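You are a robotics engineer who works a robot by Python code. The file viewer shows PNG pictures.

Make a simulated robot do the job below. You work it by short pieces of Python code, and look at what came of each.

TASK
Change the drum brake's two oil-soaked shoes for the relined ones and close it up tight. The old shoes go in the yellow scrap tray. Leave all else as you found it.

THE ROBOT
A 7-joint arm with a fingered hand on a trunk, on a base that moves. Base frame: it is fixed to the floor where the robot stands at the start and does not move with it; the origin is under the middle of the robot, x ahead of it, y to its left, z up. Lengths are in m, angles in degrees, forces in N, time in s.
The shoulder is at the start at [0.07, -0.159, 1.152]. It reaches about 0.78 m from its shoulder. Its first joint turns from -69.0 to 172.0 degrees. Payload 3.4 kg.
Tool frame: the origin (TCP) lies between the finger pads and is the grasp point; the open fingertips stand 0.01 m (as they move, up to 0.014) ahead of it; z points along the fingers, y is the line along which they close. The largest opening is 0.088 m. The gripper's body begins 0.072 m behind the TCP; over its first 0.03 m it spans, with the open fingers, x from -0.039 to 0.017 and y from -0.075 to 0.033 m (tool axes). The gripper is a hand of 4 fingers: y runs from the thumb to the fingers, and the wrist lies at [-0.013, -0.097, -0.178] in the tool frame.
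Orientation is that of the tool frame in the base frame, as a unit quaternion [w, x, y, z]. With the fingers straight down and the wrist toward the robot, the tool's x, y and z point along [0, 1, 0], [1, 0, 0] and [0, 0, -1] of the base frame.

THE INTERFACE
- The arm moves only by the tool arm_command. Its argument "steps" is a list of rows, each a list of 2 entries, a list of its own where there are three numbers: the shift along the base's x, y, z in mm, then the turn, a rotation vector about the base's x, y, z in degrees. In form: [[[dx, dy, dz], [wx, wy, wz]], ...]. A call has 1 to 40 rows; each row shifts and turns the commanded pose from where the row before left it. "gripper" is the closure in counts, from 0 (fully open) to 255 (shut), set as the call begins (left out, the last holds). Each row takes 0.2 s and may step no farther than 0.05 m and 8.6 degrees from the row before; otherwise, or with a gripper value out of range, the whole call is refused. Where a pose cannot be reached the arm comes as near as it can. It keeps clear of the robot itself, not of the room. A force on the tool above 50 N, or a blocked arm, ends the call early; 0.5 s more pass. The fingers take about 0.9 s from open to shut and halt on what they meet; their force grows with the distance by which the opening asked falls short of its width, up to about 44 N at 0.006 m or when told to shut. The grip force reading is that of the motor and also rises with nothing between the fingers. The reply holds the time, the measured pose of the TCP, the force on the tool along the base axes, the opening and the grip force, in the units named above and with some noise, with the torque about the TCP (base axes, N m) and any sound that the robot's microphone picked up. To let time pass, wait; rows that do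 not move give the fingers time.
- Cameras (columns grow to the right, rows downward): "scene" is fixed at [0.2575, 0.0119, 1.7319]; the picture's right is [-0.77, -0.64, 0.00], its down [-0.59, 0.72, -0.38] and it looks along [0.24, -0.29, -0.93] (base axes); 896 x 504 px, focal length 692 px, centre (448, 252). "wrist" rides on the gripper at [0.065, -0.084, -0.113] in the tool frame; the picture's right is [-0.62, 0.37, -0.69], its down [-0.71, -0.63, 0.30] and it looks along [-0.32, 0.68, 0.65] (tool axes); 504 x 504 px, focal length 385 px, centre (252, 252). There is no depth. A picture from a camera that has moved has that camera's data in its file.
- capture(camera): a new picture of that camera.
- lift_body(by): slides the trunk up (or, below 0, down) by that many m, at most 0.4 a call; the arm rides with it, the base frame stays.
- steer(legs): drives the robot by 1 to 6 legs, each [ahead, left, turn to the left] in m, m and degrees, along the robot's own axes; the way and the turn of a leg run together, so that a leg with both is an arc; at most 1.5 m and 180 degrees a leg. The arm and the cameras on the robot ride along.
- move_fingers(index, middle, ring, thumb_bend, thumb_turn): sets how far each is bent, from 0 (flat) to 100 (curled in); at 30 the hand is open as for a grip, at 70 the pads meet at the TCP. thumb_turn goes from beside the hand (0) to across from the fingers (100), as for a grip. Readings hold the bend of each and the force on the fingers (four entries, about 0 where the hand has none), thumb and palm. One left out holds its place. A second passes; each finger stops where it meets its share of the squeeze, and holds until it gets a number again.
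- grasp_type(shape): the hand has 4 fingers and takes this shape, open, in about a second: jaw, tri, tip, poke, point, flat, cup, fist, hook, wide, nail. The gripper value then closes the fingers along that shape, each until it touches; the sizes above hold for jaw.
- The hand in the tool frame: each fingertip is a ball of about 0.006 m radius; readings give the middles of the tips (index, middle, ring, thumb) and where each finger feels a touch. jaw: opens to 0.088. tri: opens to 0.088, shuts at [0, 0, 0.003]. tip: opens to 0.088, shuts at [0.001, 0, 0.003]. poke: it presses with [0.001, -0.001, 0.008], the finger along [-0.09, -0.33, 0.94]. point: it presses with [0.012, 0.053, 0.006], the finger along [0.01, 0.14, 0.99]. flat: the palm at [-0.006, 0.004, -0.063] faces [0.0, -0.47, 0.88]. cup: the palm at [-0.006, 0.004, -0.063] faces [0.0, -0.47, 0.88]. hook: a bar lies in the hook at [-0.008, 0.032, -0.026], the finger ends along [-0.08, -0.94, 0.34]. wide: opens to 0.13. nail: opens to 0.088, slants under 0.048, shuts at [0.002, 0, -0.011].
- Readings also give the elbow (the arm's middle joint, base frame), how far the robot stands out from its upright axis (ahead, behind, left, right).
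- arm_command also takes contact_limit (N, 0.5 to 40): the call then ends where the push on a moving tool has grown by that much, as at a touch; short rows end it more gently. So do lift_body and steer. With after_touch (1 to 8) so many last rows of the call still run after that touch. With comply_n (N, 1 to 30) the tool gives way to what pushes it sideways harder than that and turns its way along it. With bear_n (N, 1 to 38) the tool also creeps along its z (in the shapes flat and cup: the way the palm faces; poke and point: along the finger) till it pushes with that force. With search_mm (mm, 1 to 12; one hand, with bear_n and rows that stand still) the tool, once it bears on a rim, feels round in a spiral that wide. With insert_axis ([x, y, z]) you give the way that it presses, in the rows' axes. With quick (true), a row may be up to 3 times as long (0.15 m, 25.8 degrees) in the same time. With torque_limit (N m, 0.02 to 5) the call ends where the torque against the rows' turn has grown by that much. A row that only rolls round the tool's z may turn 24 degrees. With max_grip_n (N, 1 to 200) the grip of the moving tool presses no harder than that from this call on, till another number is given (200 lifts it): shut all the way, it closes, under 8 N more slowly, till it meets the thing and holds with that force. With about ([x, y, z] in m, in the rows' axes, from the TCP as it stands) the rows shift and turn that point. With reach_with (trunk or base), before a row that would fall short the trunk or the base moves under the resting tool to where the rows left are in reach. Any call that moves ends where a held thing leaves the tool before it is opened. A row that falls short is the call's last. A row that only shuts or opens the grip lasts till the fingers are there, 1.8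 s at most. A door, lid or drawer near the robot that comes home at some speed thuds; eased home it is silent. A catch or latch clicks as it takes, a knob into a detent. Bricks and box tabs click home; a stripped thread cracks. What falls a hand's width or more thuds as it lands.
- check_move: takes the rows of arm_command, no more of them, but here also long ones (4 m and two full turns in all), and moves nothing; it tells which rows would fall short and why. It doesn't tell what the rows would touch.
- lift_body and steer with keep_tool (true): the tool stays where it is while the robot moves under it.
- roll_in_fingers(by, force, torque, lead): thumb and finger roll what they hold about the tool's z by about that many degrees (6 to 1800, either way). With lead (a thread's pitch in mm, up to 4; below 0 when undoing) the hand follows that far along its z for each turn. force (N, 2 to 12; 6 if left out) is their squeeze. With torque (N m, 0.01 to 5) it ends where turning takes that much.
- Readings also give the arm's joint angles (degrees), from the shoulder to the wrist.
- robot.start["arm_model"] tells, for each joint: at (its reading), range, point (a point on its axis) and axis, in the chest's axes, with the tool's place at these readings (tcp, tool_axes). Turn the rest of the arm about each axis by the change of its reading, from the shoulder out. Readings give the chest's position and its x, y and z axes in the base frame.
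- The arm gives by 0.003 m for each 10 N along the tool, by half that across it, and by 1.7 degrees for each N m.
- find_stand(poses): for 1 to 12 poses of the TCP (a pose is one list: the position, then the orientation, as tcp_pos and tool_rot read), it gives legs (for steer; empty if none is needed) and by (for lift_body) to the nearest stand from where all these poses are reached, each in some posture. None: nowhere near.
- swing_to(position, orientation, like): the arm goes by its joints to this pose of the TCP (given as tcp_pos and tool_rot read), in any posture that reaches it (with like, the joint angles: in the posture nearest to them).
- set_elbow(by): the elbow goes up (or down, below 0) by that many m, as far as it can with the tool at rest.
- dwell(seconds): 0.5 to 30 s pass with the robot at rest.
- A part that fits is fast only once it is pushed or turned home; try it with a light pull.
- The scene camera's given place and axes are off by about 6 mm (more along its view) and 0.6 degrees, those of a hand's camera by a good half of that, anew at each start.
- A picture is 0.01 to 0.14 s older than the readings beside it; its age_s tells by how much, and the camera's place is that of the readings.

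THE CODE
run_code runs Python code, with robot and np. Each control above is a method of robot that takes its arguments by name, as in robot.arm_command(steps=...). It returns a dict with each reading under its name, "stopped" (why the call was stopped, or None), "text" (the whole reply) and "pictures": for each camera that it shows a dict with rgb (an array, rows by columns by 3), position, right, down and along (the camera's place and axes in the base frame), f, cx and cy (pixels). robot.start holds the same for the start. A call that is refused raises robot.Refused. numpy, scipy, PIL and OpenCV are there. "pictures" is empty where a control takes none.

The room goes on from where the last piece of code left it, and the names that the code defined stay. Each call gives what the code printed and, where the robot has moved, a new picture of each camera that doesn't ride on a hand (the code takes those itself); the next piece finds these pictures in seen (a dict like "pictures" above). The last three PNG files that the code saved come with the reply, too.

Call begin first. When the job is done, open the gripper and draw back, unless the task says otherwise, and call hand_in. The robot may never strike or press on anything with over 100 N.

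Request:
begin()

```text
The code runs in /workdir/runs/start0.
time_s: 0.0
tcp_pos: [0.2695, 0.1189, 1.0287]
tool_rot: [0.0, 0.707, 0.707, -0.001]
force: [-0.3, 0.1, 0.3]
moment: [-0.01, -0.03, 0.01]
finger_gap: 0.0877
grasp_force: 0.1
shape: jaw
bend: [30.0, 30.0, 30.0, 30.0, 97.0]
finger forces: [0.0, 0.0, 0.1, 0.0, 0.1, 0.1]
fingertips: [[0.0052, 0.0488, 0.0023], [-0.009, 0.0501, 0.0026], [-0.0239, 0.0504, 0.0001], [0.0002, -0.0502, 0.0003]]
joint angles: [161.0, -5.5, 72.8, 130.8, 106.4, 54.0, -54.4]
elbow: [0.1665, -0.1047, 1.4089]
trunk travel left (down, up): [-0.774, 0.066]
robot x, y, heading: [0.0018, -0.0004, 0.1]
stands out: [0.334, 0.225, 0.225, 0.225]
chest position: [0.0003, -0.0007, 1.1511]
chest axes: [[1.0, 0.0, 0.0], [0.0, 1.0, 0.0003], [0.0, -0.0003, 1.0]]
at 0 s; pictures: scene
```

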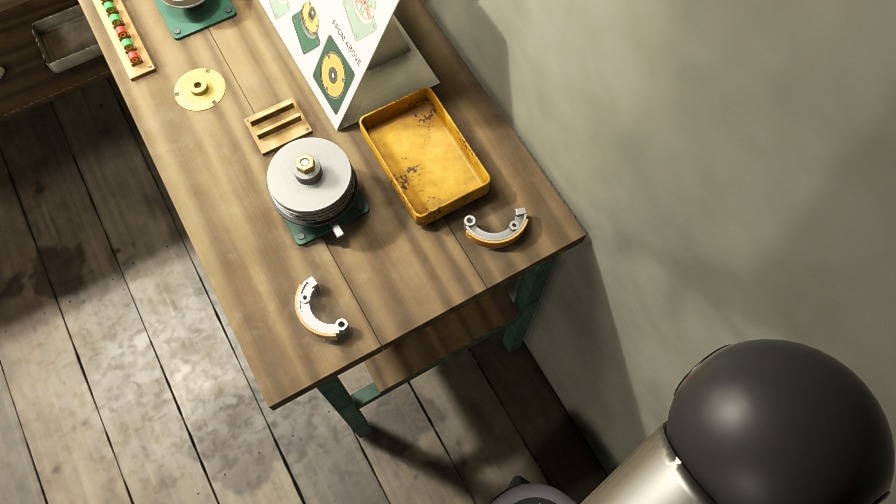

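```python
from PIL import Image
import json
s=robot.start
print({k:v for k,v in s.items() if k not in('pictures','text')})
for k,p in s['pictures'].items():
    print(k,{a:b for a,b in p.items() if a!='rgb'})
r=robot.capture(camera='wrist')
p=r['pictures']['wrist']
print({a:b for a,b in p.items() if a!='rgb'})
Image.fromarray(p['rgb']).save('w.png')
im=Image.fromarray(s['pictures']['scene']['rgb'])
im.crop((80,0,600,360)).resize((1560,1080),Image.LANCZOS).save('s.png')
print([m for m in dir(robot) if not m.startswith('_')])
```

```text
{'stopped': None, 'time_s': 0.0, 'tcp_pos': [0.2695, 0.1189, 1.0287], 'tool_rot': [0.0, 0.707, 0.707, -0.001], 'force': [-0.3, 0.1, 0.3], 'moment': [-0.01, -0.03, 0.01], 'finger_gap': 0.0877, 'grasp_force': 0.1, 'shape': 'jaw', 'bend': [30.0, 30.0, 30.0, 30.0, 97.0], 'finger forces': [0.0, 0.0, 0.1, 0.0, 0.1, 0.1], 'fingertips': [[0.0052, 0.0488, 0.0023], [-0.009, 0.0501, 0.0026], [-0.0239, 0.0504, 0.0001], [0.0002, -0.0502, 0.0003]], 'joint angles': [161.0, -5.5, 72.8, 130.8, 106.4, 54.0, -54.4], 'elbow': [0.1665, -0.1047, 1.4089], 'trunk travel left (down, up)': [-0.774, 0.066], 'robot x, y, heading': [0.0018, -0.0004, 0.1], 'stands out': [0.334, 0.225, 0.225, 0.225], 'chest position': [0.0003, -0.0007, 1.1511], 'chest axes': [[1.0, 0.0, 0.0], [0.0, 1.0, 0.0003], [0.0, -0.0003, 1.0]], 'arm_model': {'at': [160.97, -5.47, 72.82, 130.75, 106.39, 54.04, -54.42], 'range': [[-66.0, 170.0], [-23.0, 147.0], [-147.0, 147.0], [2.0, 144.0], [-164.0, 164.0], [-115.0, 115.0], [-172.0, 172.0]], 'point': [[0.07, -0.0918, 0.0003], [0.07, -0.1584, 0.0003], [0.0973, -0.1504, 0.0793], [0.168, -0.1045, 0.2583], [0.1775, -0.0232, 0.2049], [0.1729, 0.1076, 0.0553], [0.206, 0.1076, 0.0113]], 'axis': [[0.0, -1.0, 0.0003], [0.9453, -0.0001, -0.3261], [0.3246, 0.0956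, 0.941], [-0.9124, 0.2941, 0.2848], [-0.0229, 0.658, -0.7527], [-0.6496, -0.5821, -0.4891], [0.6016, -0.0002, -0.7988]], 'slides': [False, False, False, False, False, False, False], 'tcp': [0.2698, 0.1201, -0.1226], 'tool_axes': [[-0.0001, 1.0, -0.0004], [1.0, 0.0001, -0.0002], [-0.0002, -0.0004, -1.0]]}}
scene {'position': array([0.2575, 0.0119, 1.7319]), 'right': array([-0.7721, -0.6355,  0.    ]), 'down': array([-0.589 ,  0.7155, -0.3757]), 'along': array([ 0.2388, -0.2901, -0.9267]), 'f': 692.4, 'cx': 448.0, 'cy': 252.0, 'age_s': 0.117}
wrist {'position': array([0.1853, 0.1848, 1.1414]), 'right': array([ 0.3695, -0.6208,  0.6915]), 'down': array([-0.6299, -0.7143, -0.3048]), 'along': array([ 0.6832, -0.3229, -0.655 ]), 'f': 384.8, 'cx': 252.0, 'cy': 252.0, 'age_s': 0.108}
{'position': array([0.1853, 0.1848, 1.1414]), 'right': array([ 0.3695, -0.6208,  0.6915]), 'down': array([-0.6299, -0.7143, -0.3048]), 'along': array([ 0.6832, -0.3229, -0.655 ]), 'f': 384.8, 'cx': 252.0, 'cy': 252.0, 'age_s': 0.108}
['Refused', 'start']
at 0 s; pictures: w.png, s.png
```

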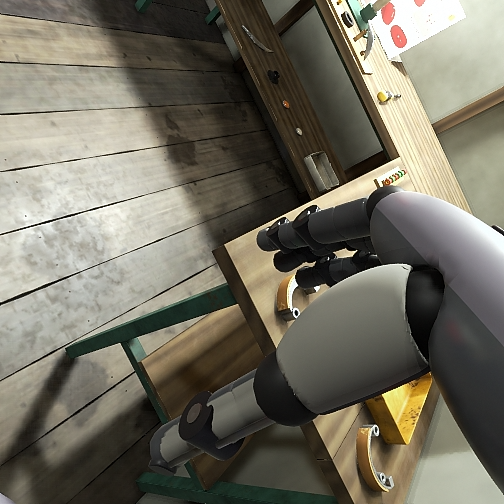

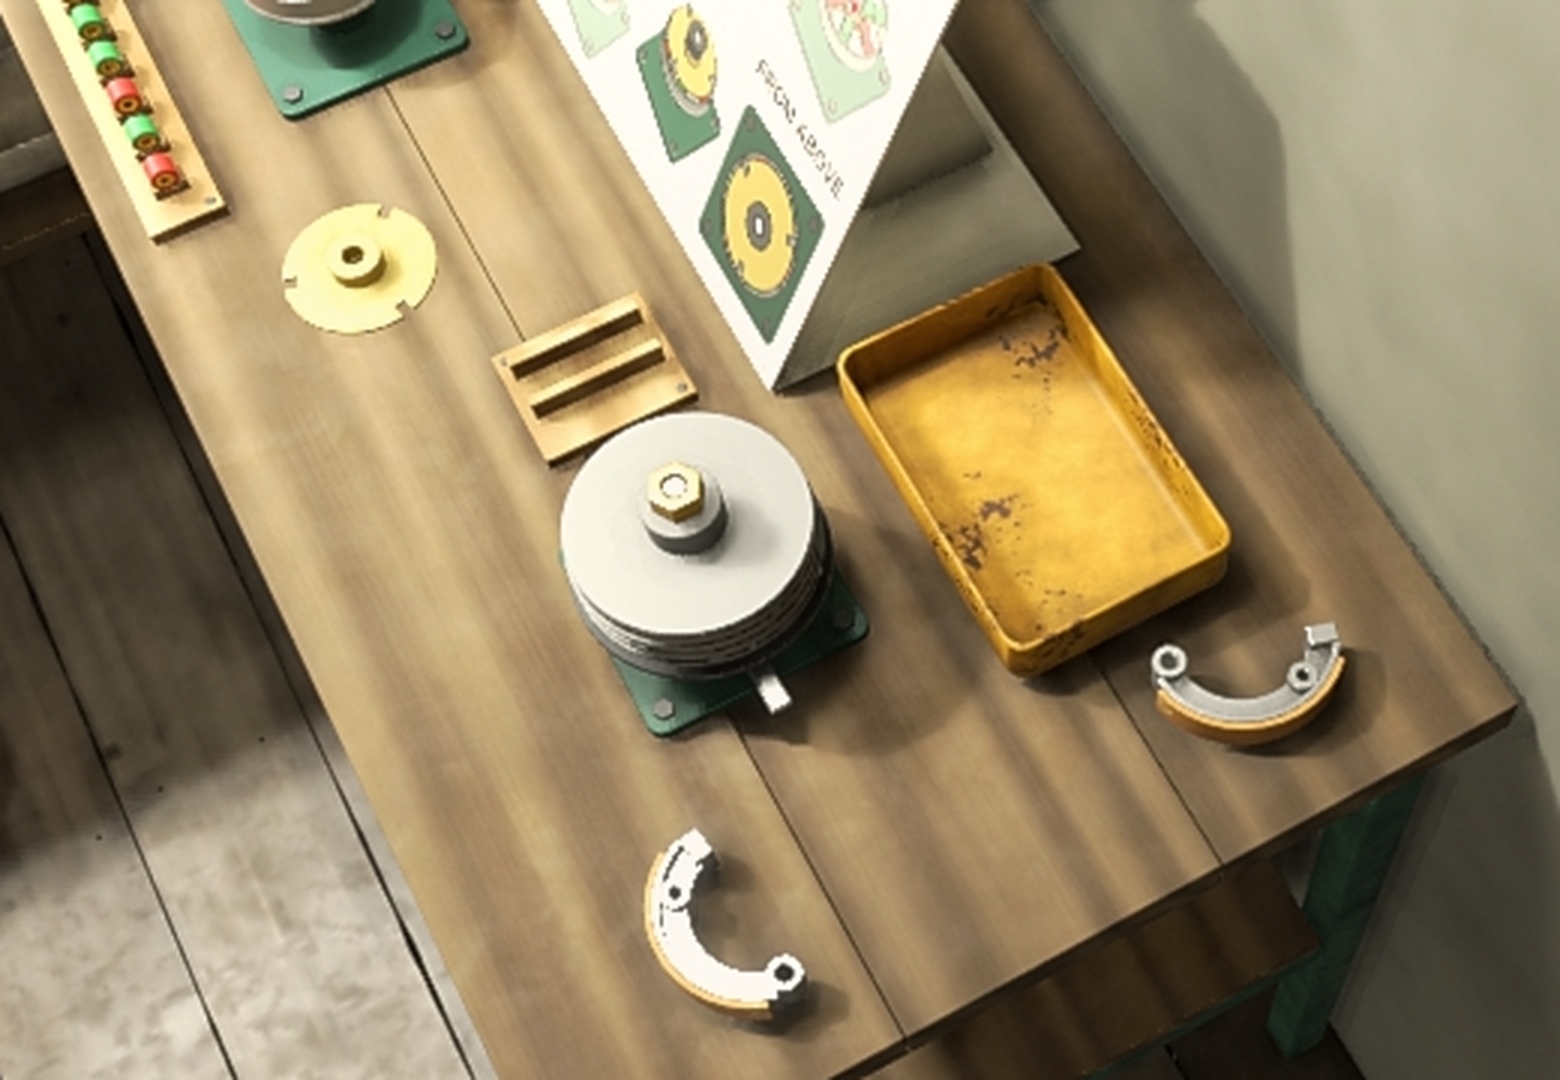

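```python
from scipy.spatial.transform import Rotation as Rot
import cv2
np.set_printoptions(precision=4,suppress=True,linewidth=150)
def ray(p,u,v):
    d=np.array(p['along'])+np.array(p['right'])*(u-p['cx'])/p['f']+np.array(p['down'])*(v-p['cy'])/p['f']
    return np.array(p['position']),d/np.linalg.norm(d)
def onz(p,u,v,z):
    o,d=ray(p,u,v); return o+d*(z-o[2])/d[2]
def proj(p,X):
    X=np.array(X)-p['position']; z=X@p['along']
    return np.stack([p['cx']+p['f']*(X@p['right'])/z,p['cy']+p['f']*(X@p['down'])/z],-1)
def tri(obs):
    A=np.zeros((3,3));b=np.zeros(3)
    for p,u,v in obs:
        o,d=ray(p,u,v);M=np.eye(3)-np.outer(d,d);A+=M;b+=M@o
    X=np.linalg.solve(A,b)
    return X,[np.round(proj(p,X)-[u,v],1) for p,u,v in obs]
S0=s['pictures']['scene'];W0=p
print(tri([(S0,272,407),(W0,214,250)]))
print(tri([(S0,341,324),(W0,295,313)]))
print(tri([(S0,469,220),(W0,377,429)]))
Image.fromarray(W0['rgb']).resize((1512,1512),Image.LANCZOS).save('w.png')
```

```text
(array([0.5556, 0.0408, 0.7324]), [array([ 2. , -0.6]), array([-0.4, -1.9])])
(array([ 0.5483, -0.1057,  0.7797]), [array([ 1.8, -0.2]), array([-0.2, -1.8])])
(array([ 0.5076, -0.3456,  0.786 ]), [array([1.7, 0.3]), array([-0.2, -1.8])])
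at 0 s; pictures: w.png
```

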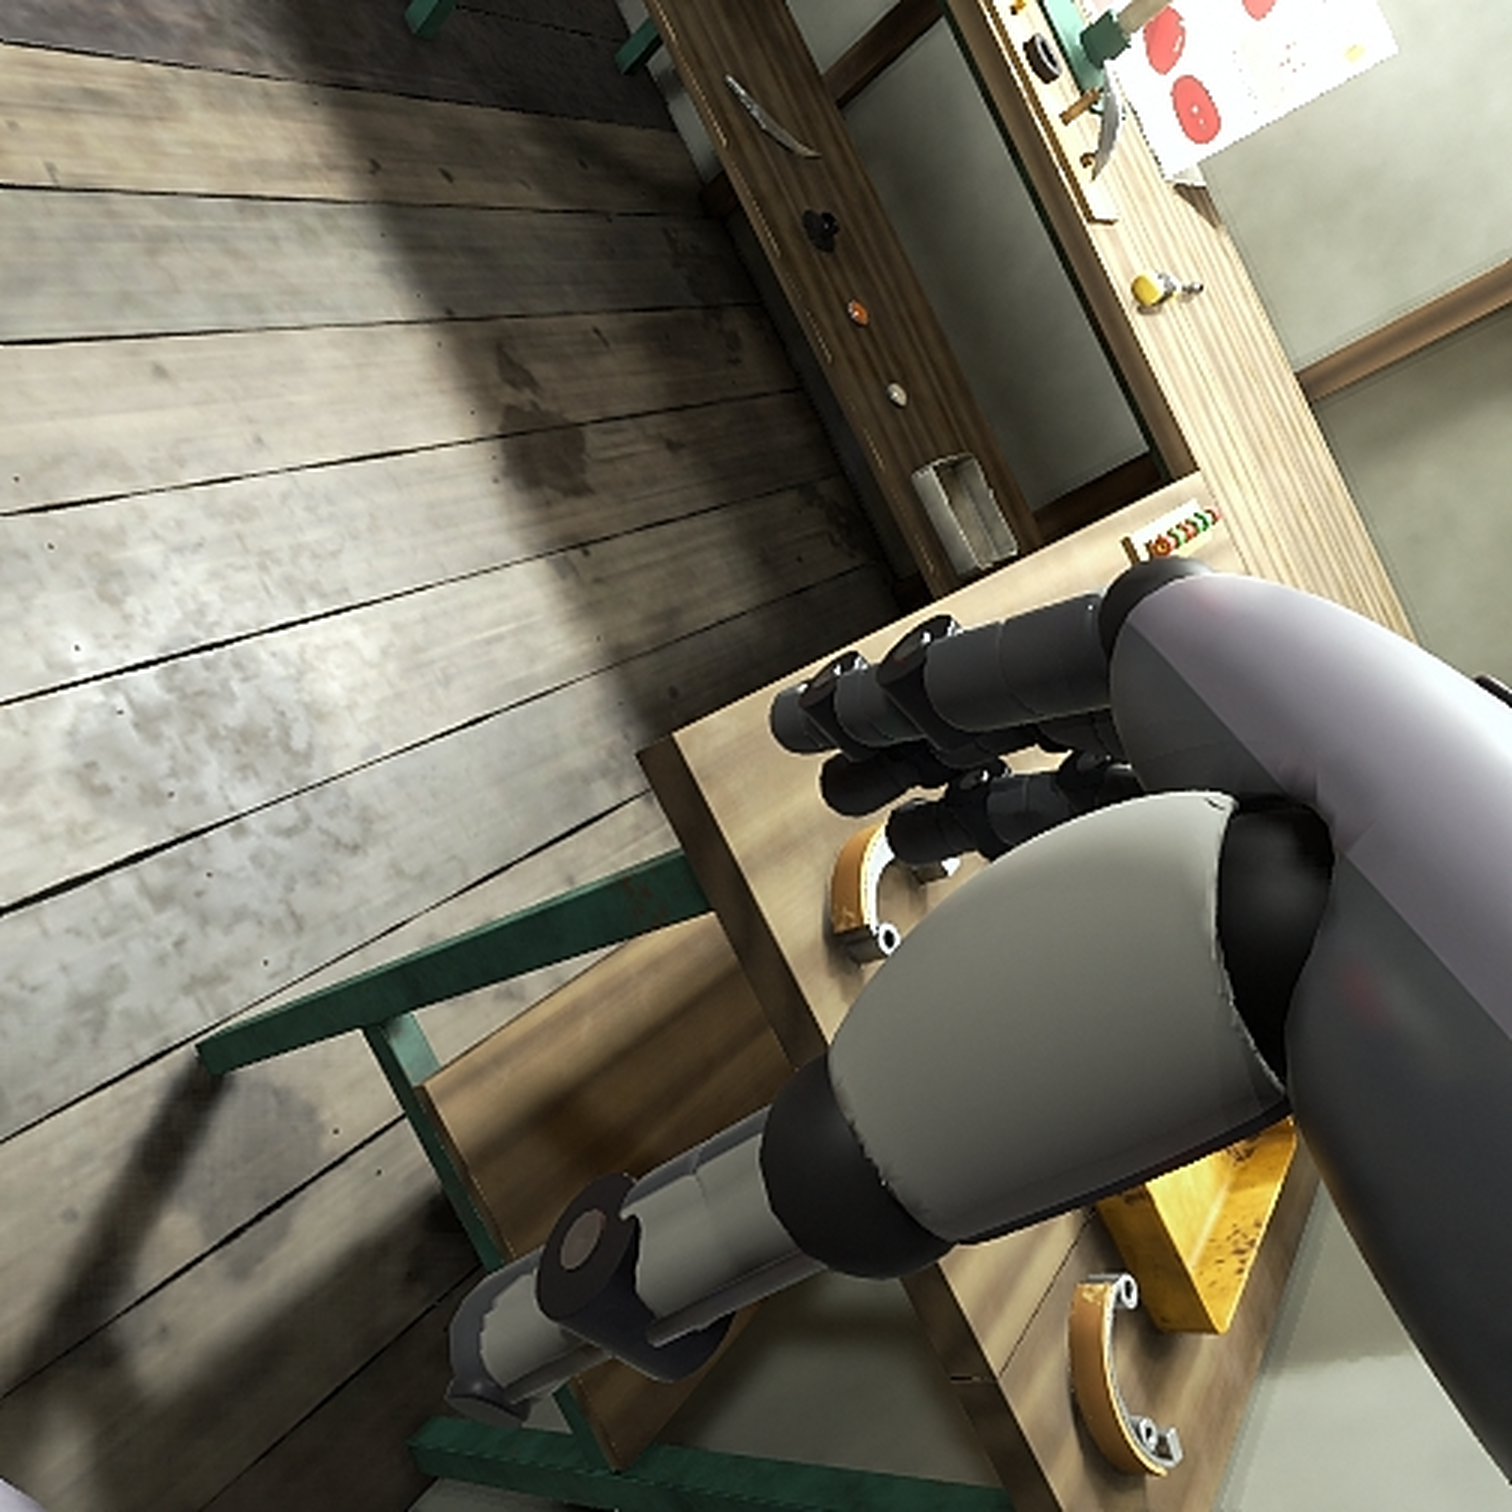

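```python
zt=0.76
for n,(u,v,z) in dict(cornerL=(270,405,zt),cornerR=(585,234,zt),brake_bolt1=(301,236,zt+.008),bolt2=(361,207,zt+.008),nut=(305,162,zt+.1),drum=(310,174,zt+.07),lever=(338,231,zt+.03),shoeA=(341,324,zt+.025),shoeB=(469,220,zt+.025),tray=(425,155,zt),cardcorner=(338,129,zt),rack=(278,126,zt+.01),disc=(200,89,zt)).items():
    print(n,onz(S0,u,v,z))
def topdown(p,x0,x1,y0,y1,z,res):
    xs=np.arange(x1,x0,-res);ys=np.arange(y1,y0,-res)
    X,Y=np.meshgrid(xs,ys,indexing='ij')
    P=np.stack([X,Y,np.full_like(X,z)],-1)
    uv=proj(p,P).astype(np.float32)
    return cv2.remap(p['rgb'],uv[...,0],uv[...,1],cv2.INTER_CUBIC)
Image.fromarray(topdown(S0,0.3,1.3,-0.7,0.2,zt,0.001)).save('t.png')
```

```text
cornerL [0.5531 0.0421 0.76  ]
cornerR [ 0.3649 -0.4486  0.76  ]
brake_bolt1 [ 0.6946 -0.1684  0.768 ]
bolt2 [ 0.6571 -0.2624  0.768 ]
nut [ 0.7291 -0.2382  0.86  ]
drum [ 0.7256 -0.237   0.83  ]
lever [ 0.6478 -0.2051  0.79  ]
shoeA [ 0.5486 -0.1033  0.785 ]
shoeB [ 0.5101 -0.3447  0.785 ]
tray [ 0.6433 -0.3987  0.76  ]
cardcorner [ 0.7843 -0.3455  0.76  ]
rack [ 0.8577 -0.2843  0.77  ]
disc [ 1.0158 -0.2558  0.76  ]
at 0 s; pictures: t.png
```

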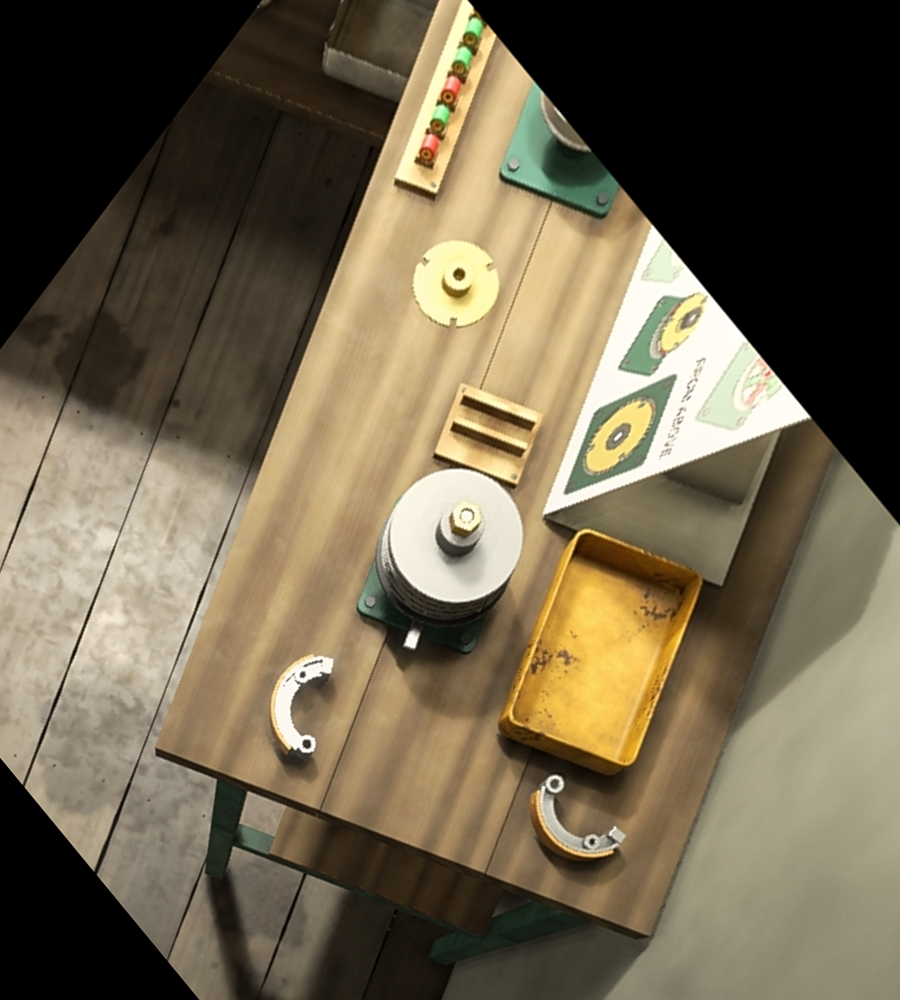

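```python
C=np.array([0.553,0.042]);ang=np.radians(-21.0)
A_=np.array([np.cos(ang),np.sin(ang)]);B_=np.array([-np.sin(ang),np.cos(ang)])
def T2W(a,b): return C+a*A_+b*B_
def W2T(P): d=np.array(P)[:2]-C; return np.array([d@A_,d@B_])
img=topdown(W0,-0.3,1.7,-0.6,1.4,0.0,0.002).copy()
for a,b in [(-0.5,-0.237),(-0.4,0.36),(0.3,0.36),(0.3,0.29)]:
    x,y=T2W(a,b);print(x,y);cv2.circle(img,(int((1.4-y)/0.002),int((1.7-x)/0.002)),112,(255,0,0),2)
Image.fromarray(img).save('t.png')
def quat(R): 
    q=Rot.from_matrix(R).as_quat(); return [q[3],q[0],q[1],q[2]]
def qR(q): return Rot.from_quat([q[1],q[2],q[3],q[0]]).as_matrix()
def Rdown(yaw):
    # yaw: direction of tool y (thumb->fingers), degrees in base frame
    c,s_=np.cos(np.radians(yaw)),np.sin(np.radians(yaw))
    return np.array([[-s_,c,0],[c,s_,0],[0,0,-1.]])
print(Rdown(0))
poses=[[0.73,-0.24,0.86]+quat(Rdown(-111)),[0.56,-0.08,0.78]+quat(Rdown(-111)),[0.47,-0.37,0.78]+quat(Rdown(-111)),[0.64,-0.4,0.8]+quat(Rdown(-111))]
r=robot.find_stand(poses=poses);print(r['text'])
```

```text
0.0012765827091630183 -7.45863071866526e-05
0.3085802912374274 0.5214361333571127
0.9620865897854687 0.27057856867540253
0.9370008333172977 0.20522793882059842
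[[-0.  1.  0.]
 [ 1.  0.  0.]
 [ 0.  0. -1.]]
legs: [[0.225, 0.0, 0.0]]
by: -0.1
at 0 s; pictures: scene, t.png
```

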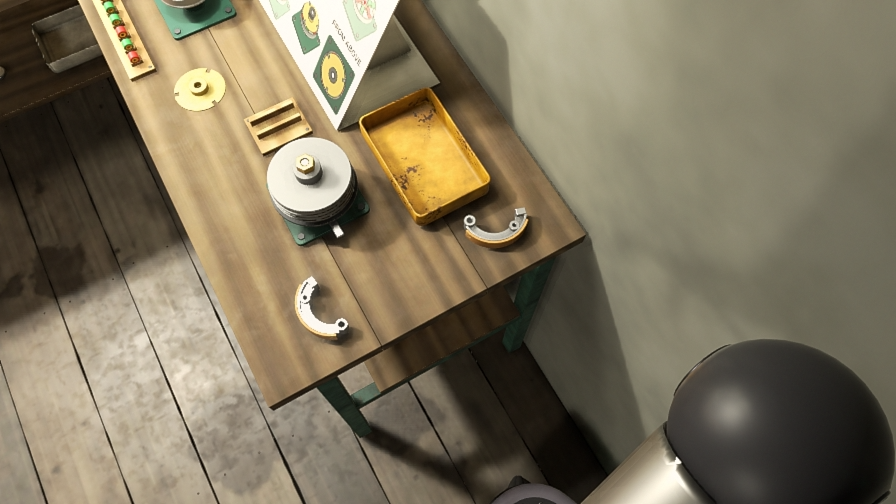

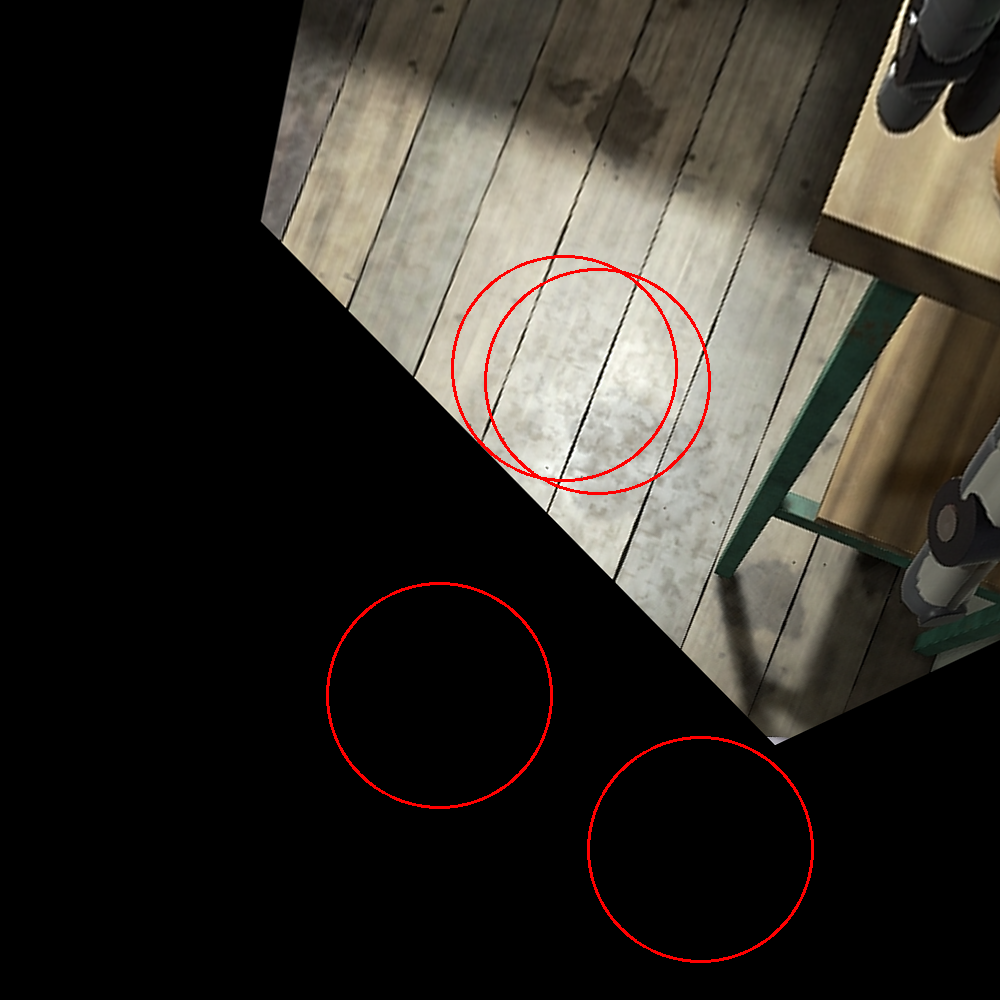

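```python
r=robot.steer(legs=[[0.2,0.25,0]]);print(r['text'])
print({a:b for a,b in r['pictures'].get('scene',{}).items() if a!='rgb'})
def cap(name='w.png',scale=2,cam='wrist'):
    global last
    r=robot.capture(camera=cam);p=r['pictures'][cam]
    p['r']={k:v for k,v in r.items() if k not in('pictures','text')}
    if name:
        im=Image.fromarray(p['rgb']);im.resize((im.width*scale,im.height*scale),Image.LANCZOS).save(name)
    return p
W1=cap()
```

```text
time_s: 2.5
tcp_pos: [0.4694, 0.3729, 1.0292]
tool_rot: [0.0, 0.707, 0.707, -0.001]
force: [-0.2, 0.0, 0.9]
moment: [0.0, 0.03, -0.01]
finger_gap: 0.0877
grasp_force: 0.0
shape: jaw
bend: [30.0, 30.0, 30.0, 30.0, 97.0]
finger forces: [0.0, 0.1, 0.1, 0.0, 0.0, 0.0]
fingertips: [[0.0052, 0.0488, 0.0023], [-0.009, 0.0501, 0.0026], [-0.0239, 0.0504, 0.0001], [0.0002, -0.0502, 0.0003]]
joint angles: [161.0, -5.5, 72.8, 130.8, 106.4, 54.0, -54.4]
elbow: [0.3683, 0.1501, 1.4137]
trunk travel left (down, up): [-0.774, 0.066]
robot x, y, heading: [0.198, 0.2524, 0.2]
stands out: [0.334, 0.253, 0.259, 0.26]
chest position: [0.1996, 0.2518, 1.1529]
chest axes: [[1.0, 0.0, -0.0003], [0.0, 1.0, -0.0001], [0.0003, 0.0001, 1.0]]
{}
at 3 s; pictures: scene, w.png
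```

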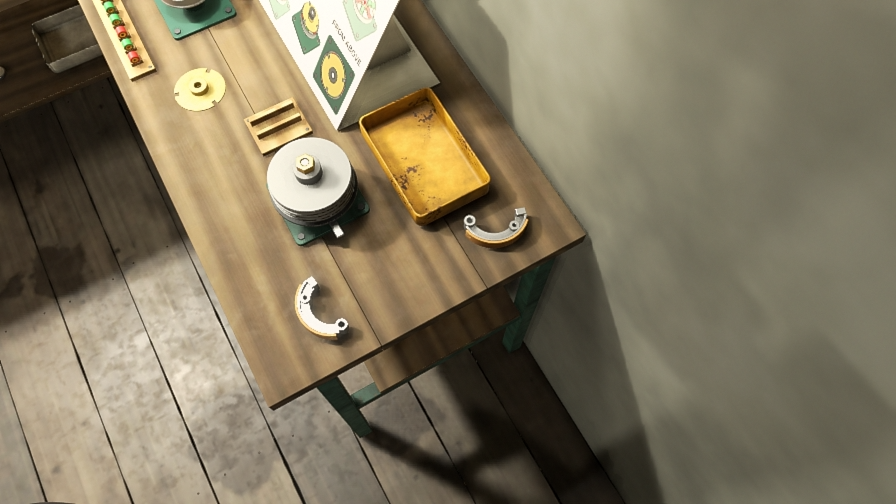

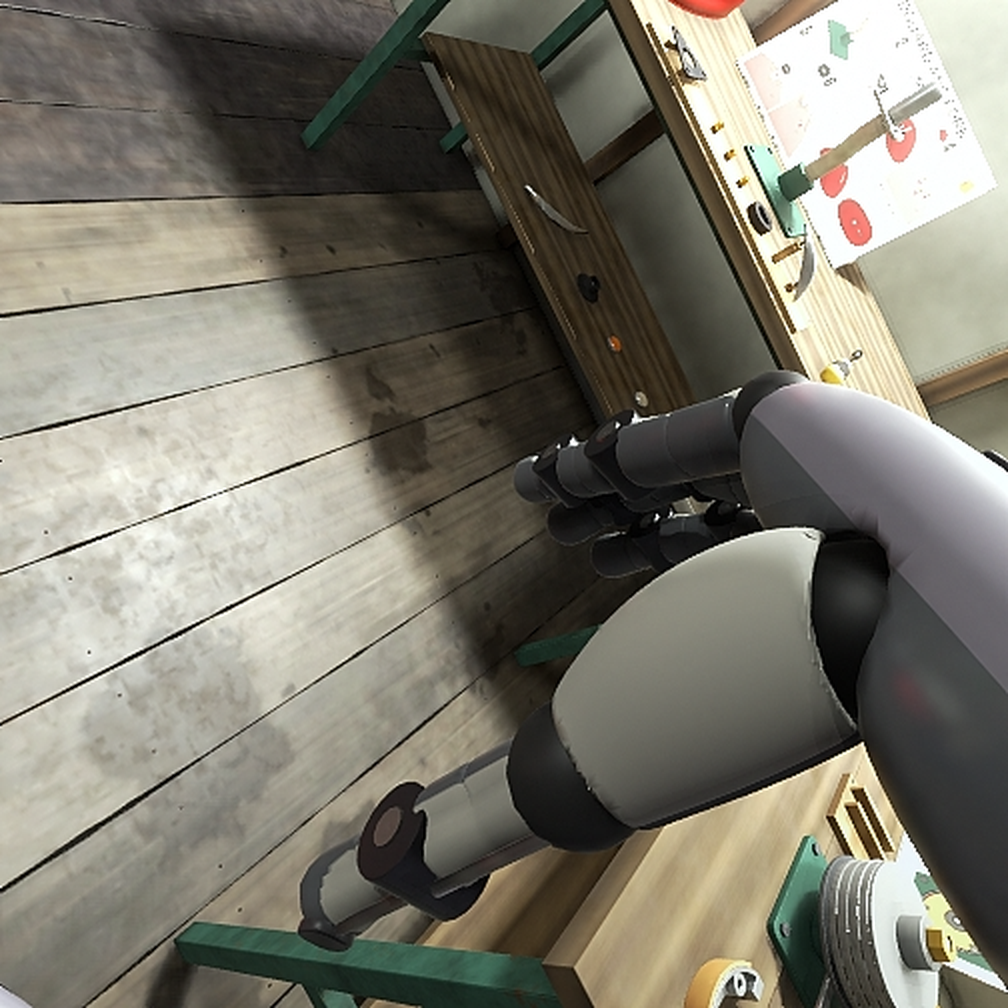

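```python
def goto_base(x,y,h,**kw):
    st=robot.capture(camera='wrist')['robot x, y, heading']
    d=np.array([x-st[0],y-st[1]]);t=np.radians(st[2])
    dd=np.array([[np.cos(t),np.sin(t)],[-np.sin(t),np.cos(t)]])@d
    dh=(h-st[2]+180)%360-180
    if np.linalg.norm(dd)>0.005:
        r=robot.steer(legs=[[float(dd[0]),float(dd[1]),0]],**kw)
        if r['stopped']: print(r['stopped']);return r
    if abs(dh)>0.5: r=robot.steer(legs=[[0,0,float(dh)]],**kw)
    print(r['stopped'],r['robot x, y, heading']);return r
r=goto_base(0.42,0.50,0)
r=goto_base(*T2W(0.27,0.40),-111)
print(r['text'])
W2=cap()
```

```text
Traceback (most recent call last):
  File "code6", line 12, in <module>
    r=goto_base(0.42,0.50,0)
  File "code6", line 3, in goto_base
    st=robot.capture(camera='wrist')['robot x, y, heading']
       ~~~~~~~~~~~~~~~~~~~~~~~~~~~~~^^^^^^^^^^^^^^^^^^^^^^^
KeyError: 'robot x, y, heading'
at 3 s; pictures: none, as the robot has not moved
```

```python
print(W1['r'])
def state(t=0.5): return robot.dwell(seconds=t)
def goto_base(x,y,h,**kw):
    r=state();st=r['robot x, y, heading']
    d=np.array([x-st[0],y-st[1]]);t=np.radians(st[2])
    dd=np.array([[np.cos(t),np.sin(t)],[-np.sin(t),np.cos(t)]])@d
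    dh=(h-st[2]+180)%360-180
    if np.linalg.norm(dd)>0.005:
        r=robot.steer(legs=[[float(dd[0]),float(dd[1]),0]],**kw)
        if r['stopped']: print(r['stopped']);return r
    if abs(dh)>0.5: r=robot.steer(legs=[[0,0,float(dh)]],**kw)
    print(r['stopped'],r['robot x, y, heading']);return r
r=goto_base(0.42,0.50,0)
if not r['stopped']:
    r=goto_base(*T2W(0.27,0.40),-111)
print(r['text'])
W2=cap()
```

```text
{'stopped': None, 'taken': ''}
None [0.4178, 0.5014, 0.2]
None [0.9575, 0.3171, -111.5]
time_s: 14.5
tcp_pos: [0.9684, 0.0225, 1.0296]
tool_rot: [0.0, 0.982, -0.187, 0.001]
force: [-0.2, 0.5, -0.5]
moment: [0.03, -0.02, 0.01]
finger_gap: 0.0877
grasp_force: 0.0
shape: jaw
bend: [30.0, 30.0, 30.0, 30.0, 97.0]
finger forces: [0.1, 0.0, 0.0, 0.0, 0.0, 0.0]
fingertips: [[0.0052, 0.0488, 0.0023], [-0.009, 0.0501, 0.0026], [-0.0239, 0.0504, 0.0001], [0.0002, -0.0502, 0.0003]]
joint angles: [161.0, -5.5, 72.8, 130.8, 106.4, 54.0, -54.4]
elbow: [0.7995, 0.1963, 1.4081]
trunk travel left (down, up): [-0.774, 0.066]
robot x, y, heading: [0.9575, 0.3171, -111.5]
stands out: [0.334, 0.257, 0.265, 0.252]
chest position: [0.9563, 0.3165, 1.1508]
chest axes: [[-0.3676, -0.93, 0.0001], [0.93, -0.3676, 0.0004], [-0.0003, 0.0002, 1.0]]
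at 14 s; pictures: scene, w.png
```

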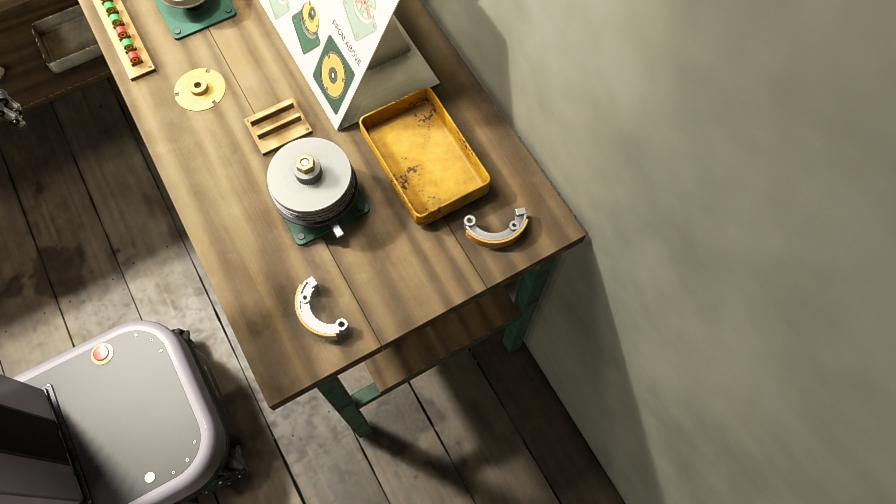

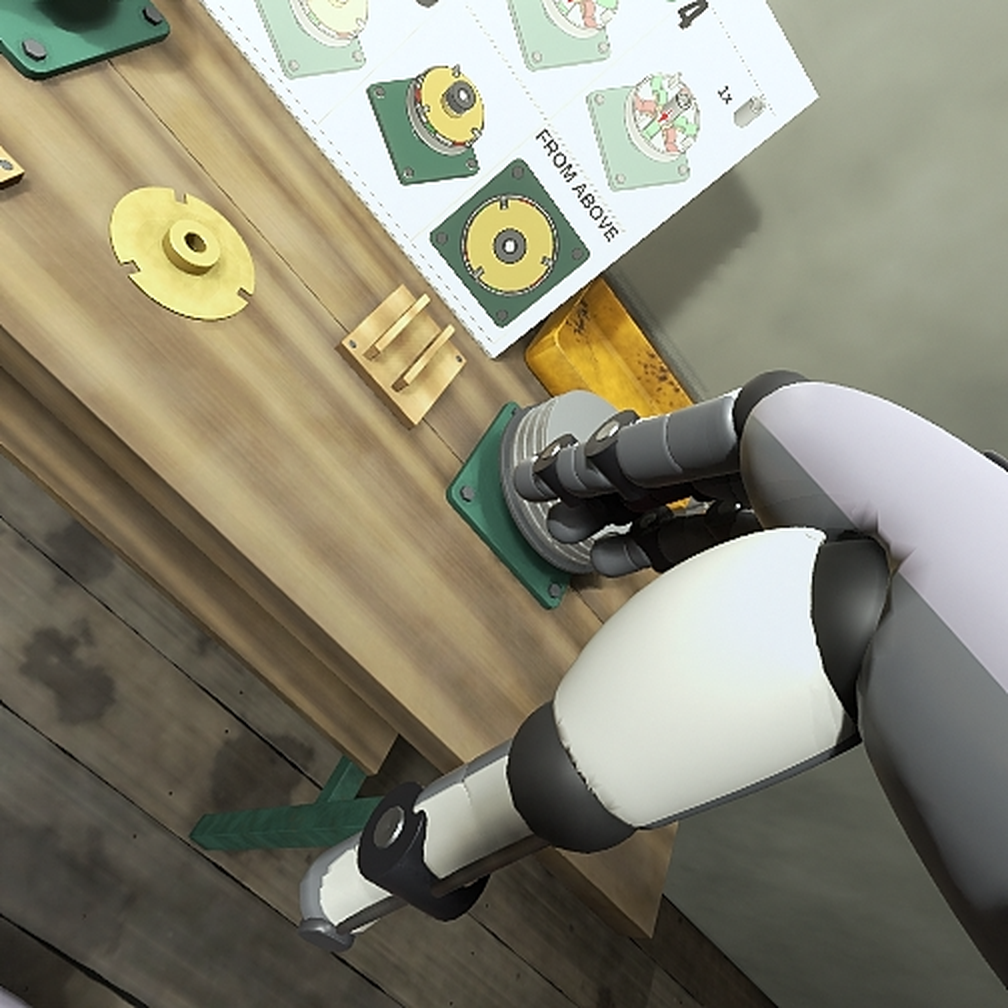

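```python
r=robot.steer(legs=[[0.075,0,0]]);print(r['stopped'],r['robot x, y, heading'])
LR=r
def upd(r):
    global LR
    if 'tcp_pos' in r: LR=r
    return r
def pose(r=None):
    r=r or LR
    return np.array(r['tcp_pos']),qR(r['tool_rot'])
def brief(r=None,tag=''):
    r=r or LR
    P,R=pose(r)
    print(tag,'stop:',r['stopped'],'| P',P,'yaw %.1f'%np.degrees(np.arctan2(R[1,1],R[0,1])),'z',np.round(R[:,2],3),'F',r['force'],'M',r['moment'],'gap',r['finger_gap'],'gf',r['grasp_force'],'t',r['time_s'], ('SOUND '+str(r['sound'])) if 'sound' in r else '')
def rows_to(P,R=None,step=0.03,astep=6,frm=None):
    P0,R0=frm or pose()
    d=np.array(P)-P0
    w=np.zeros(3) if R is None else Rot.from_matrix(R@R0.T).as_rotvec(degrees=True)
    n=int(max(1,np.ceil(np.linalg.norm(d)/step),np.ceil(np.linalg.norm(w)/astep)))
    return [[[float(x) for x in d/n*1000],[float(x) for x in w/n]]]*n
def arm(steps,**kw): return upd(robot.arm_command(steps=steps,**kw))
def move(P,R=None,step=0.03,astep=6,show=True,**kw):
    rows=rows_to(P,R,step,astep)
    while rows:
        r=arm(rows[:40],**kw);rows=rows[40:]
        if r['stopped']: break
    if show: brief(r)
    return r
def chk(P,R=None,frm=None):
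    r=robot.check_move(steps=rows_to(P,R,0.1,20,frm));print(r['text'])
def state(t=0.5): return upd(robot.dwell(seconds=t))
Z=[[0,0,0],[0,0,0]]
chk([0.83,-0.17,1.0],Rdown(-111))
r=move([0.83,-0.17,1.0],Rdown(-111))
print(r['text'])
W3=cap()
```

```text
None [0.9321, 0.2495, -111.7]
every row is in reach
fingertips at the last pose, as now bent (base frame): [[0.817, -0.217, 0.999], [0.804, -0.213, 0.998], [0.791, -0.208, 1.001], [0.848, -0.122, 1.0]]
 stop: None | P [ 0.8295 -0.1686  1.0017] yaw -111.0 z [-0.004 -0.001 -1.   ] F [-0.1, 0.6, -0.5] M [0.01, 0.01, -0.02] gap 0.0877 gf 0.0 t 18.4 
time_s: 18.4
tcp_pos: [0.8295, -0.1686, 1.0017]
tool_rot: [0.001, 0.983, -0.182, -0.002]
force: [-0.1, 0.6, -0.5]
moment: [0.01, 0.01, -0.02]
finger_gap: 0.0877
grasp_force: 0.0
shape: jaw
bend: [30.0, 30.0, 30.0, 30.0, 97.0]
finger forces: [0.0, 0.0, 0.0, 0.0, 0.1, 0.1]
fingertips: [[0.0052, 0.0488, 0.0023], [-0.009, 0.0501, 0.0026], [-0.0239, 0.0504, 0.0001], [0.0002, -0.0502, 0.0003]]
joint angles: [143.6, 6.2, 50.0, 121.7, 84.3, 49.2, -68.8]
elbow: [0.6817, 0.0726, 1.3671]
joints allow a turn about the tool's z of: [310.0, -50.0]
trunk travel left (down, up): [-0.774, 0.066]
robot x, y, heading: [0.9321, 0.2494, -111.7]
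stands out: [0.486, 0.259, 0.265, 0.251]
chest position: [0.9283, 0.247, 1.152]
chest axes: [[-0.3675, -0.93, -0.0004], [0.93, -0.3675, 0.0005], [-0.0007, -0.0002, 1.0]]
at 18 s; pictures: scene, w.png
```

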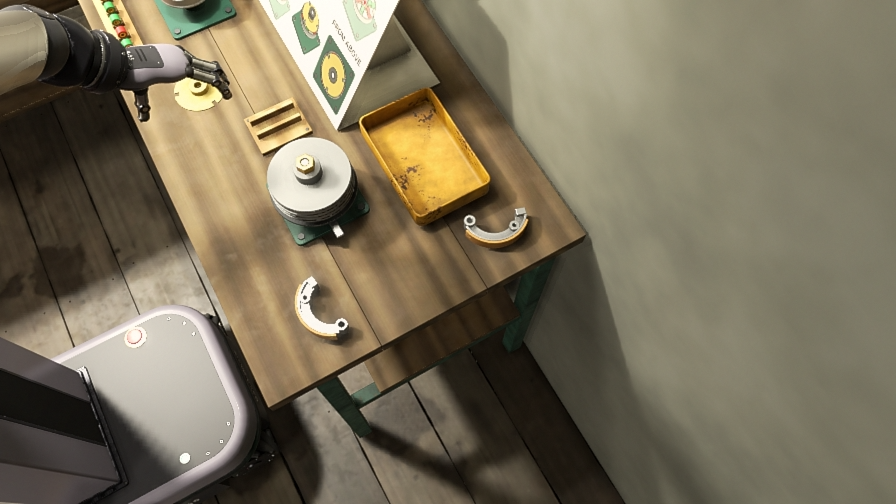

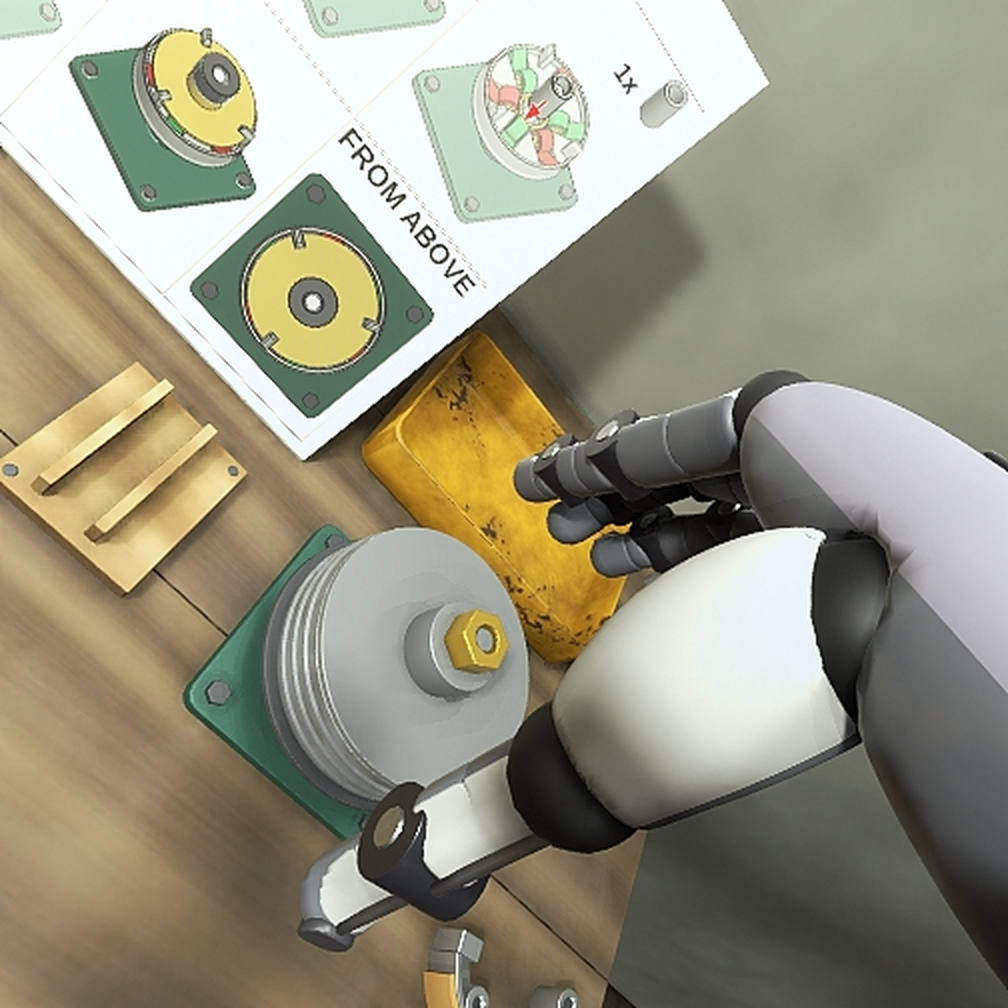

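```python
h=lambda u,v,s=2:((u+.5)/s-.5,(v+.5)/s-.5)
X,e=tri([(W2,*h(817,98)),(W3,*h(768,81))]);print('card top',X,W2T(X),e)
X,e=tri([(W2,*h(497,357)),(W3,*h(303,460)),(S0,338,129)]);print('card bot',X,W2T(X),e)
X,e=tri([(W3,*h(487,640)),(S0,304.3,161.7)]);print('spindle',X,W2T(X),e)
X,e=tri([(W3,*h(217,693)),(W2,*h(467,493))]);print('bolt',X,W2T(X),e)
def look(X,R,u,v,dist):
    # TCP position so that point X appears at pixel (u,v) at distance dist
    cam=np.array([0.065,-0.084,-0.113]);ri=np.array([-0.62,0.37,-0.69]);do=np.array([-0.71,-0.63,0.30]);al=np.array([-0.32,0.68,0.65])
    d=al+ri*(u-252)/385+do*(v-252)/385;d/=np.linalg.norm(d)
    return np.array(X)-R@(cam+d*dist)
N0=np.array([0.73,-0.24,0.85])
for yaw in (-150,-111,-70,-30):
    P=look(N0,Rdown(yaw),130,250,0.28);print(yaw,P,W2T(P));chk(P,Rdown(yaw))
```

```text
card top [ 0.7326 -0.4639  1.0282] [ 0.3489 -0.4079] [array([ 0.5, -0.8]), array([-0.8,  1.3])]
card bot [ 0.7773 -0.3401  0.7717] [ 0.3464 -0.2764] [array([-0.4, -0.9]), array([0.8, 0.4]), array([-0.2,  0.6])]
spindle [ 0.7209 -0.2339  0.8778] [ 0.2557 -0.1974] [array([-0.3,  1.2]), array([ 0.3, -0.7])]
bolt [ 0.7826 -0.2083  0.7698] [ 0.304  -0.1514] [array([0.4, 0.5]), array([-0.3, -0.3])]
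-150 [ 0.7725 -0.1776  0.9699] [ 0.2836 -0.1263]
every row is in reach
fingertips at the last pose, as now bent (base frame): [[0.733, -0.207, 0.968], [0.725, -0.195, 0.967], [0.718, -0.183, 0.969], [0.816, -0.153, 0.969]]
-111 [ 0.7238 -0.1647  0.9699] [ 0.2335 -0.1318]
every row is in reach
fingertips at the last pose, as now bent (base frame): [[0.711, -0.213, 0.968], [0.698, -0.209, 0.967], [0.685, -0.204, 0.969], [0.742, -0.118, 0.969]]
-70 [ 0.6759 -0.1873  0.9699] [ 0.1969 -0.17  ]
every row is in reach
fingertips at the last pose, as now bent (base frame): [[0.698, -0.232, 0.968], [0.685, -0.238, 0.967], [0.672, -0.242, 0.969], [0.659, -0.141, 0.969]]
-30 [ 0.6547 -0.2344  0.9699] [ 0.194  -0.2216]
every row is in reach
fingertips at the last pose, as now bent (base frame): [[0.7, -0.255, 0.967], [0.694, -0.268, 0.966], [0.687, -0.28, 0.969], [0.612, -0.21, 0.968]]
at 18 s; pictures: scene
```

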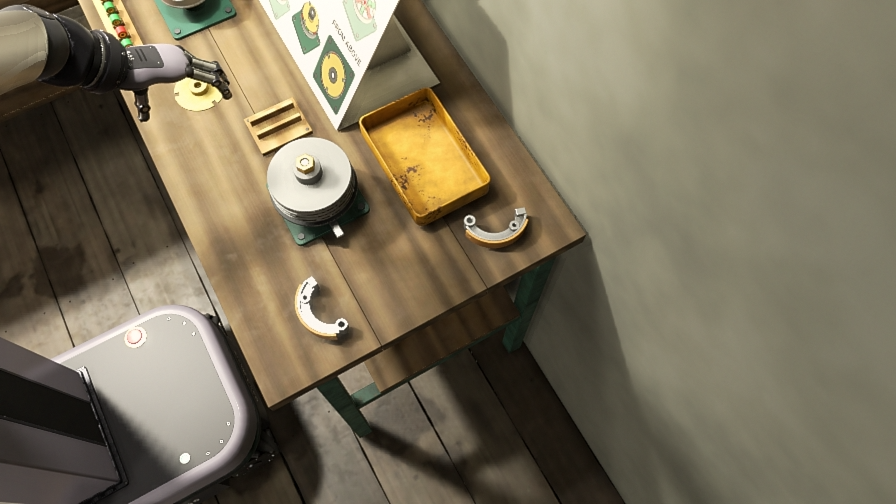

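```python
def cap(name='w.png',scale=2,cam='wrist',settle=0.5):
    if settle: state(settle)
    r=robot.capture(camera=cam);p=r['pictures'][cam]
    p['P'],p['R']=pose()
    if name:
        im=Image.fromarray(p['rgb']);im.resize((im.width*scale,im.height*scale),Image.LANCZOS).save(name)
    return p
V=[]
for yaw in (-160,-115,-70,-25):
    P=look([0.721,-0.234,0.84],Rdown(yaw),130,250,0.29)
    r=move(P,Rdown(yaw));print(r['joint angles'],r['elbow'])
    V.append(cap(None))
def mosaic(ps,name,scale=2,cols=2):
    ims=[Image.fromarray(p['rgb']).resize((504*scale,504*scale),Image.LANCZOS) for p in ps]
    n=len(ims);M=Image.new('RGB',(504*scale*cols,504*scale*((n+cols-1)//cols)))
    for i,im in enumerate(ims): M.paste(im,(504*scale*(i%cols),504*scale*(i//cols)))
    M.save(name)
mosaic(V[:2],'a.png');mosaic(V[2:],'b.png')
for p in V:
    R=p['R'];print(R.T@(p['position']-p['P']),R.T@p['right'],R.T@p['down'],R.T@p['along'])
```

```text
stop: None | P [ 0.7796 -0.1795  0.9685] yaw -160.2 z [-0.    -0.007 -1.   ] F [0.6, -0.6, 0.9] M [-0.03, -0.02, 0.02] gap 0.0877 gf 0.1 t 20.8 
[136.1, -4.1, 45.2, 106.2, 104.5, 68.2, -42.6] [0.7186, 0.0334, 1.3385]
 stop: None | P [ 0.7237 -0.1557  0.9679] yaw -114.8 z [ 0.003  0.003 -1.   ] F [-0.6, -0.3, 1.2] M [0.01, -0.02, 0.02] gap 0.0877 gf 0.0 t 23.3 
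[144.8, 16.3, 32.7, 128.4, 69.3, 41.1, -64.9] [0.6313, 0.0984, 1.3605]
 stop: None | P [ 0.6662 -0.1744  0.9683] yaw -70.3 z [-0.002 -0.002 -1.   ] F [0.1, -0.9, 0.4] M [0.03, 0.0, 0.01] gap 0.0877 gf 0.1 t 25.8 
[147.9, 13.8, 7.7, 115.8, 58.8, -11.3, -101.8] [0.6345, 0.106, 1.3678]
 stop: None | P [ 0.6408 -0.232   0.9683] yaw -24.9 z [ 0.  0. -1.] F [-0.5, 0.1, -0.1] M [-0.01, -0.01, 0.03] gap 0.0877 gf 0.0 t 28.5 
[128.1, 7.4, 3.4, 75.5, 35.7, -58.4, -111.1] [0.6381, 0.0316, 1.3015]
[ 0.0653 -0.0831 -0.1123] [-0.6192  0.3694 -0.6929] [-0.7153 -0.6293  0.3038] [-0.3238  0.6837  0.654 ]
[ 0.0652 -0.0845 -0.1121] [-0.6182  0.3681 -0.6943] [-0.7153 -0.6298  0.303 ] [-0.3258  0.684   0.6527]
[ 0.065  -0.0823 -0.1115] [-0.6192  0.37   -0.6926] [-0.7154 -0.6293  0.3034] [-0.3237  0.6833  0.6545]
[ 0.0652 -0.0854 -0.1119] [-0.6198  0.3692 -0.6926] [-0.7144 -0.6306  0.3033] [-0.3247  0.6828  0.6546]
at 29 s; pictures: scene
```

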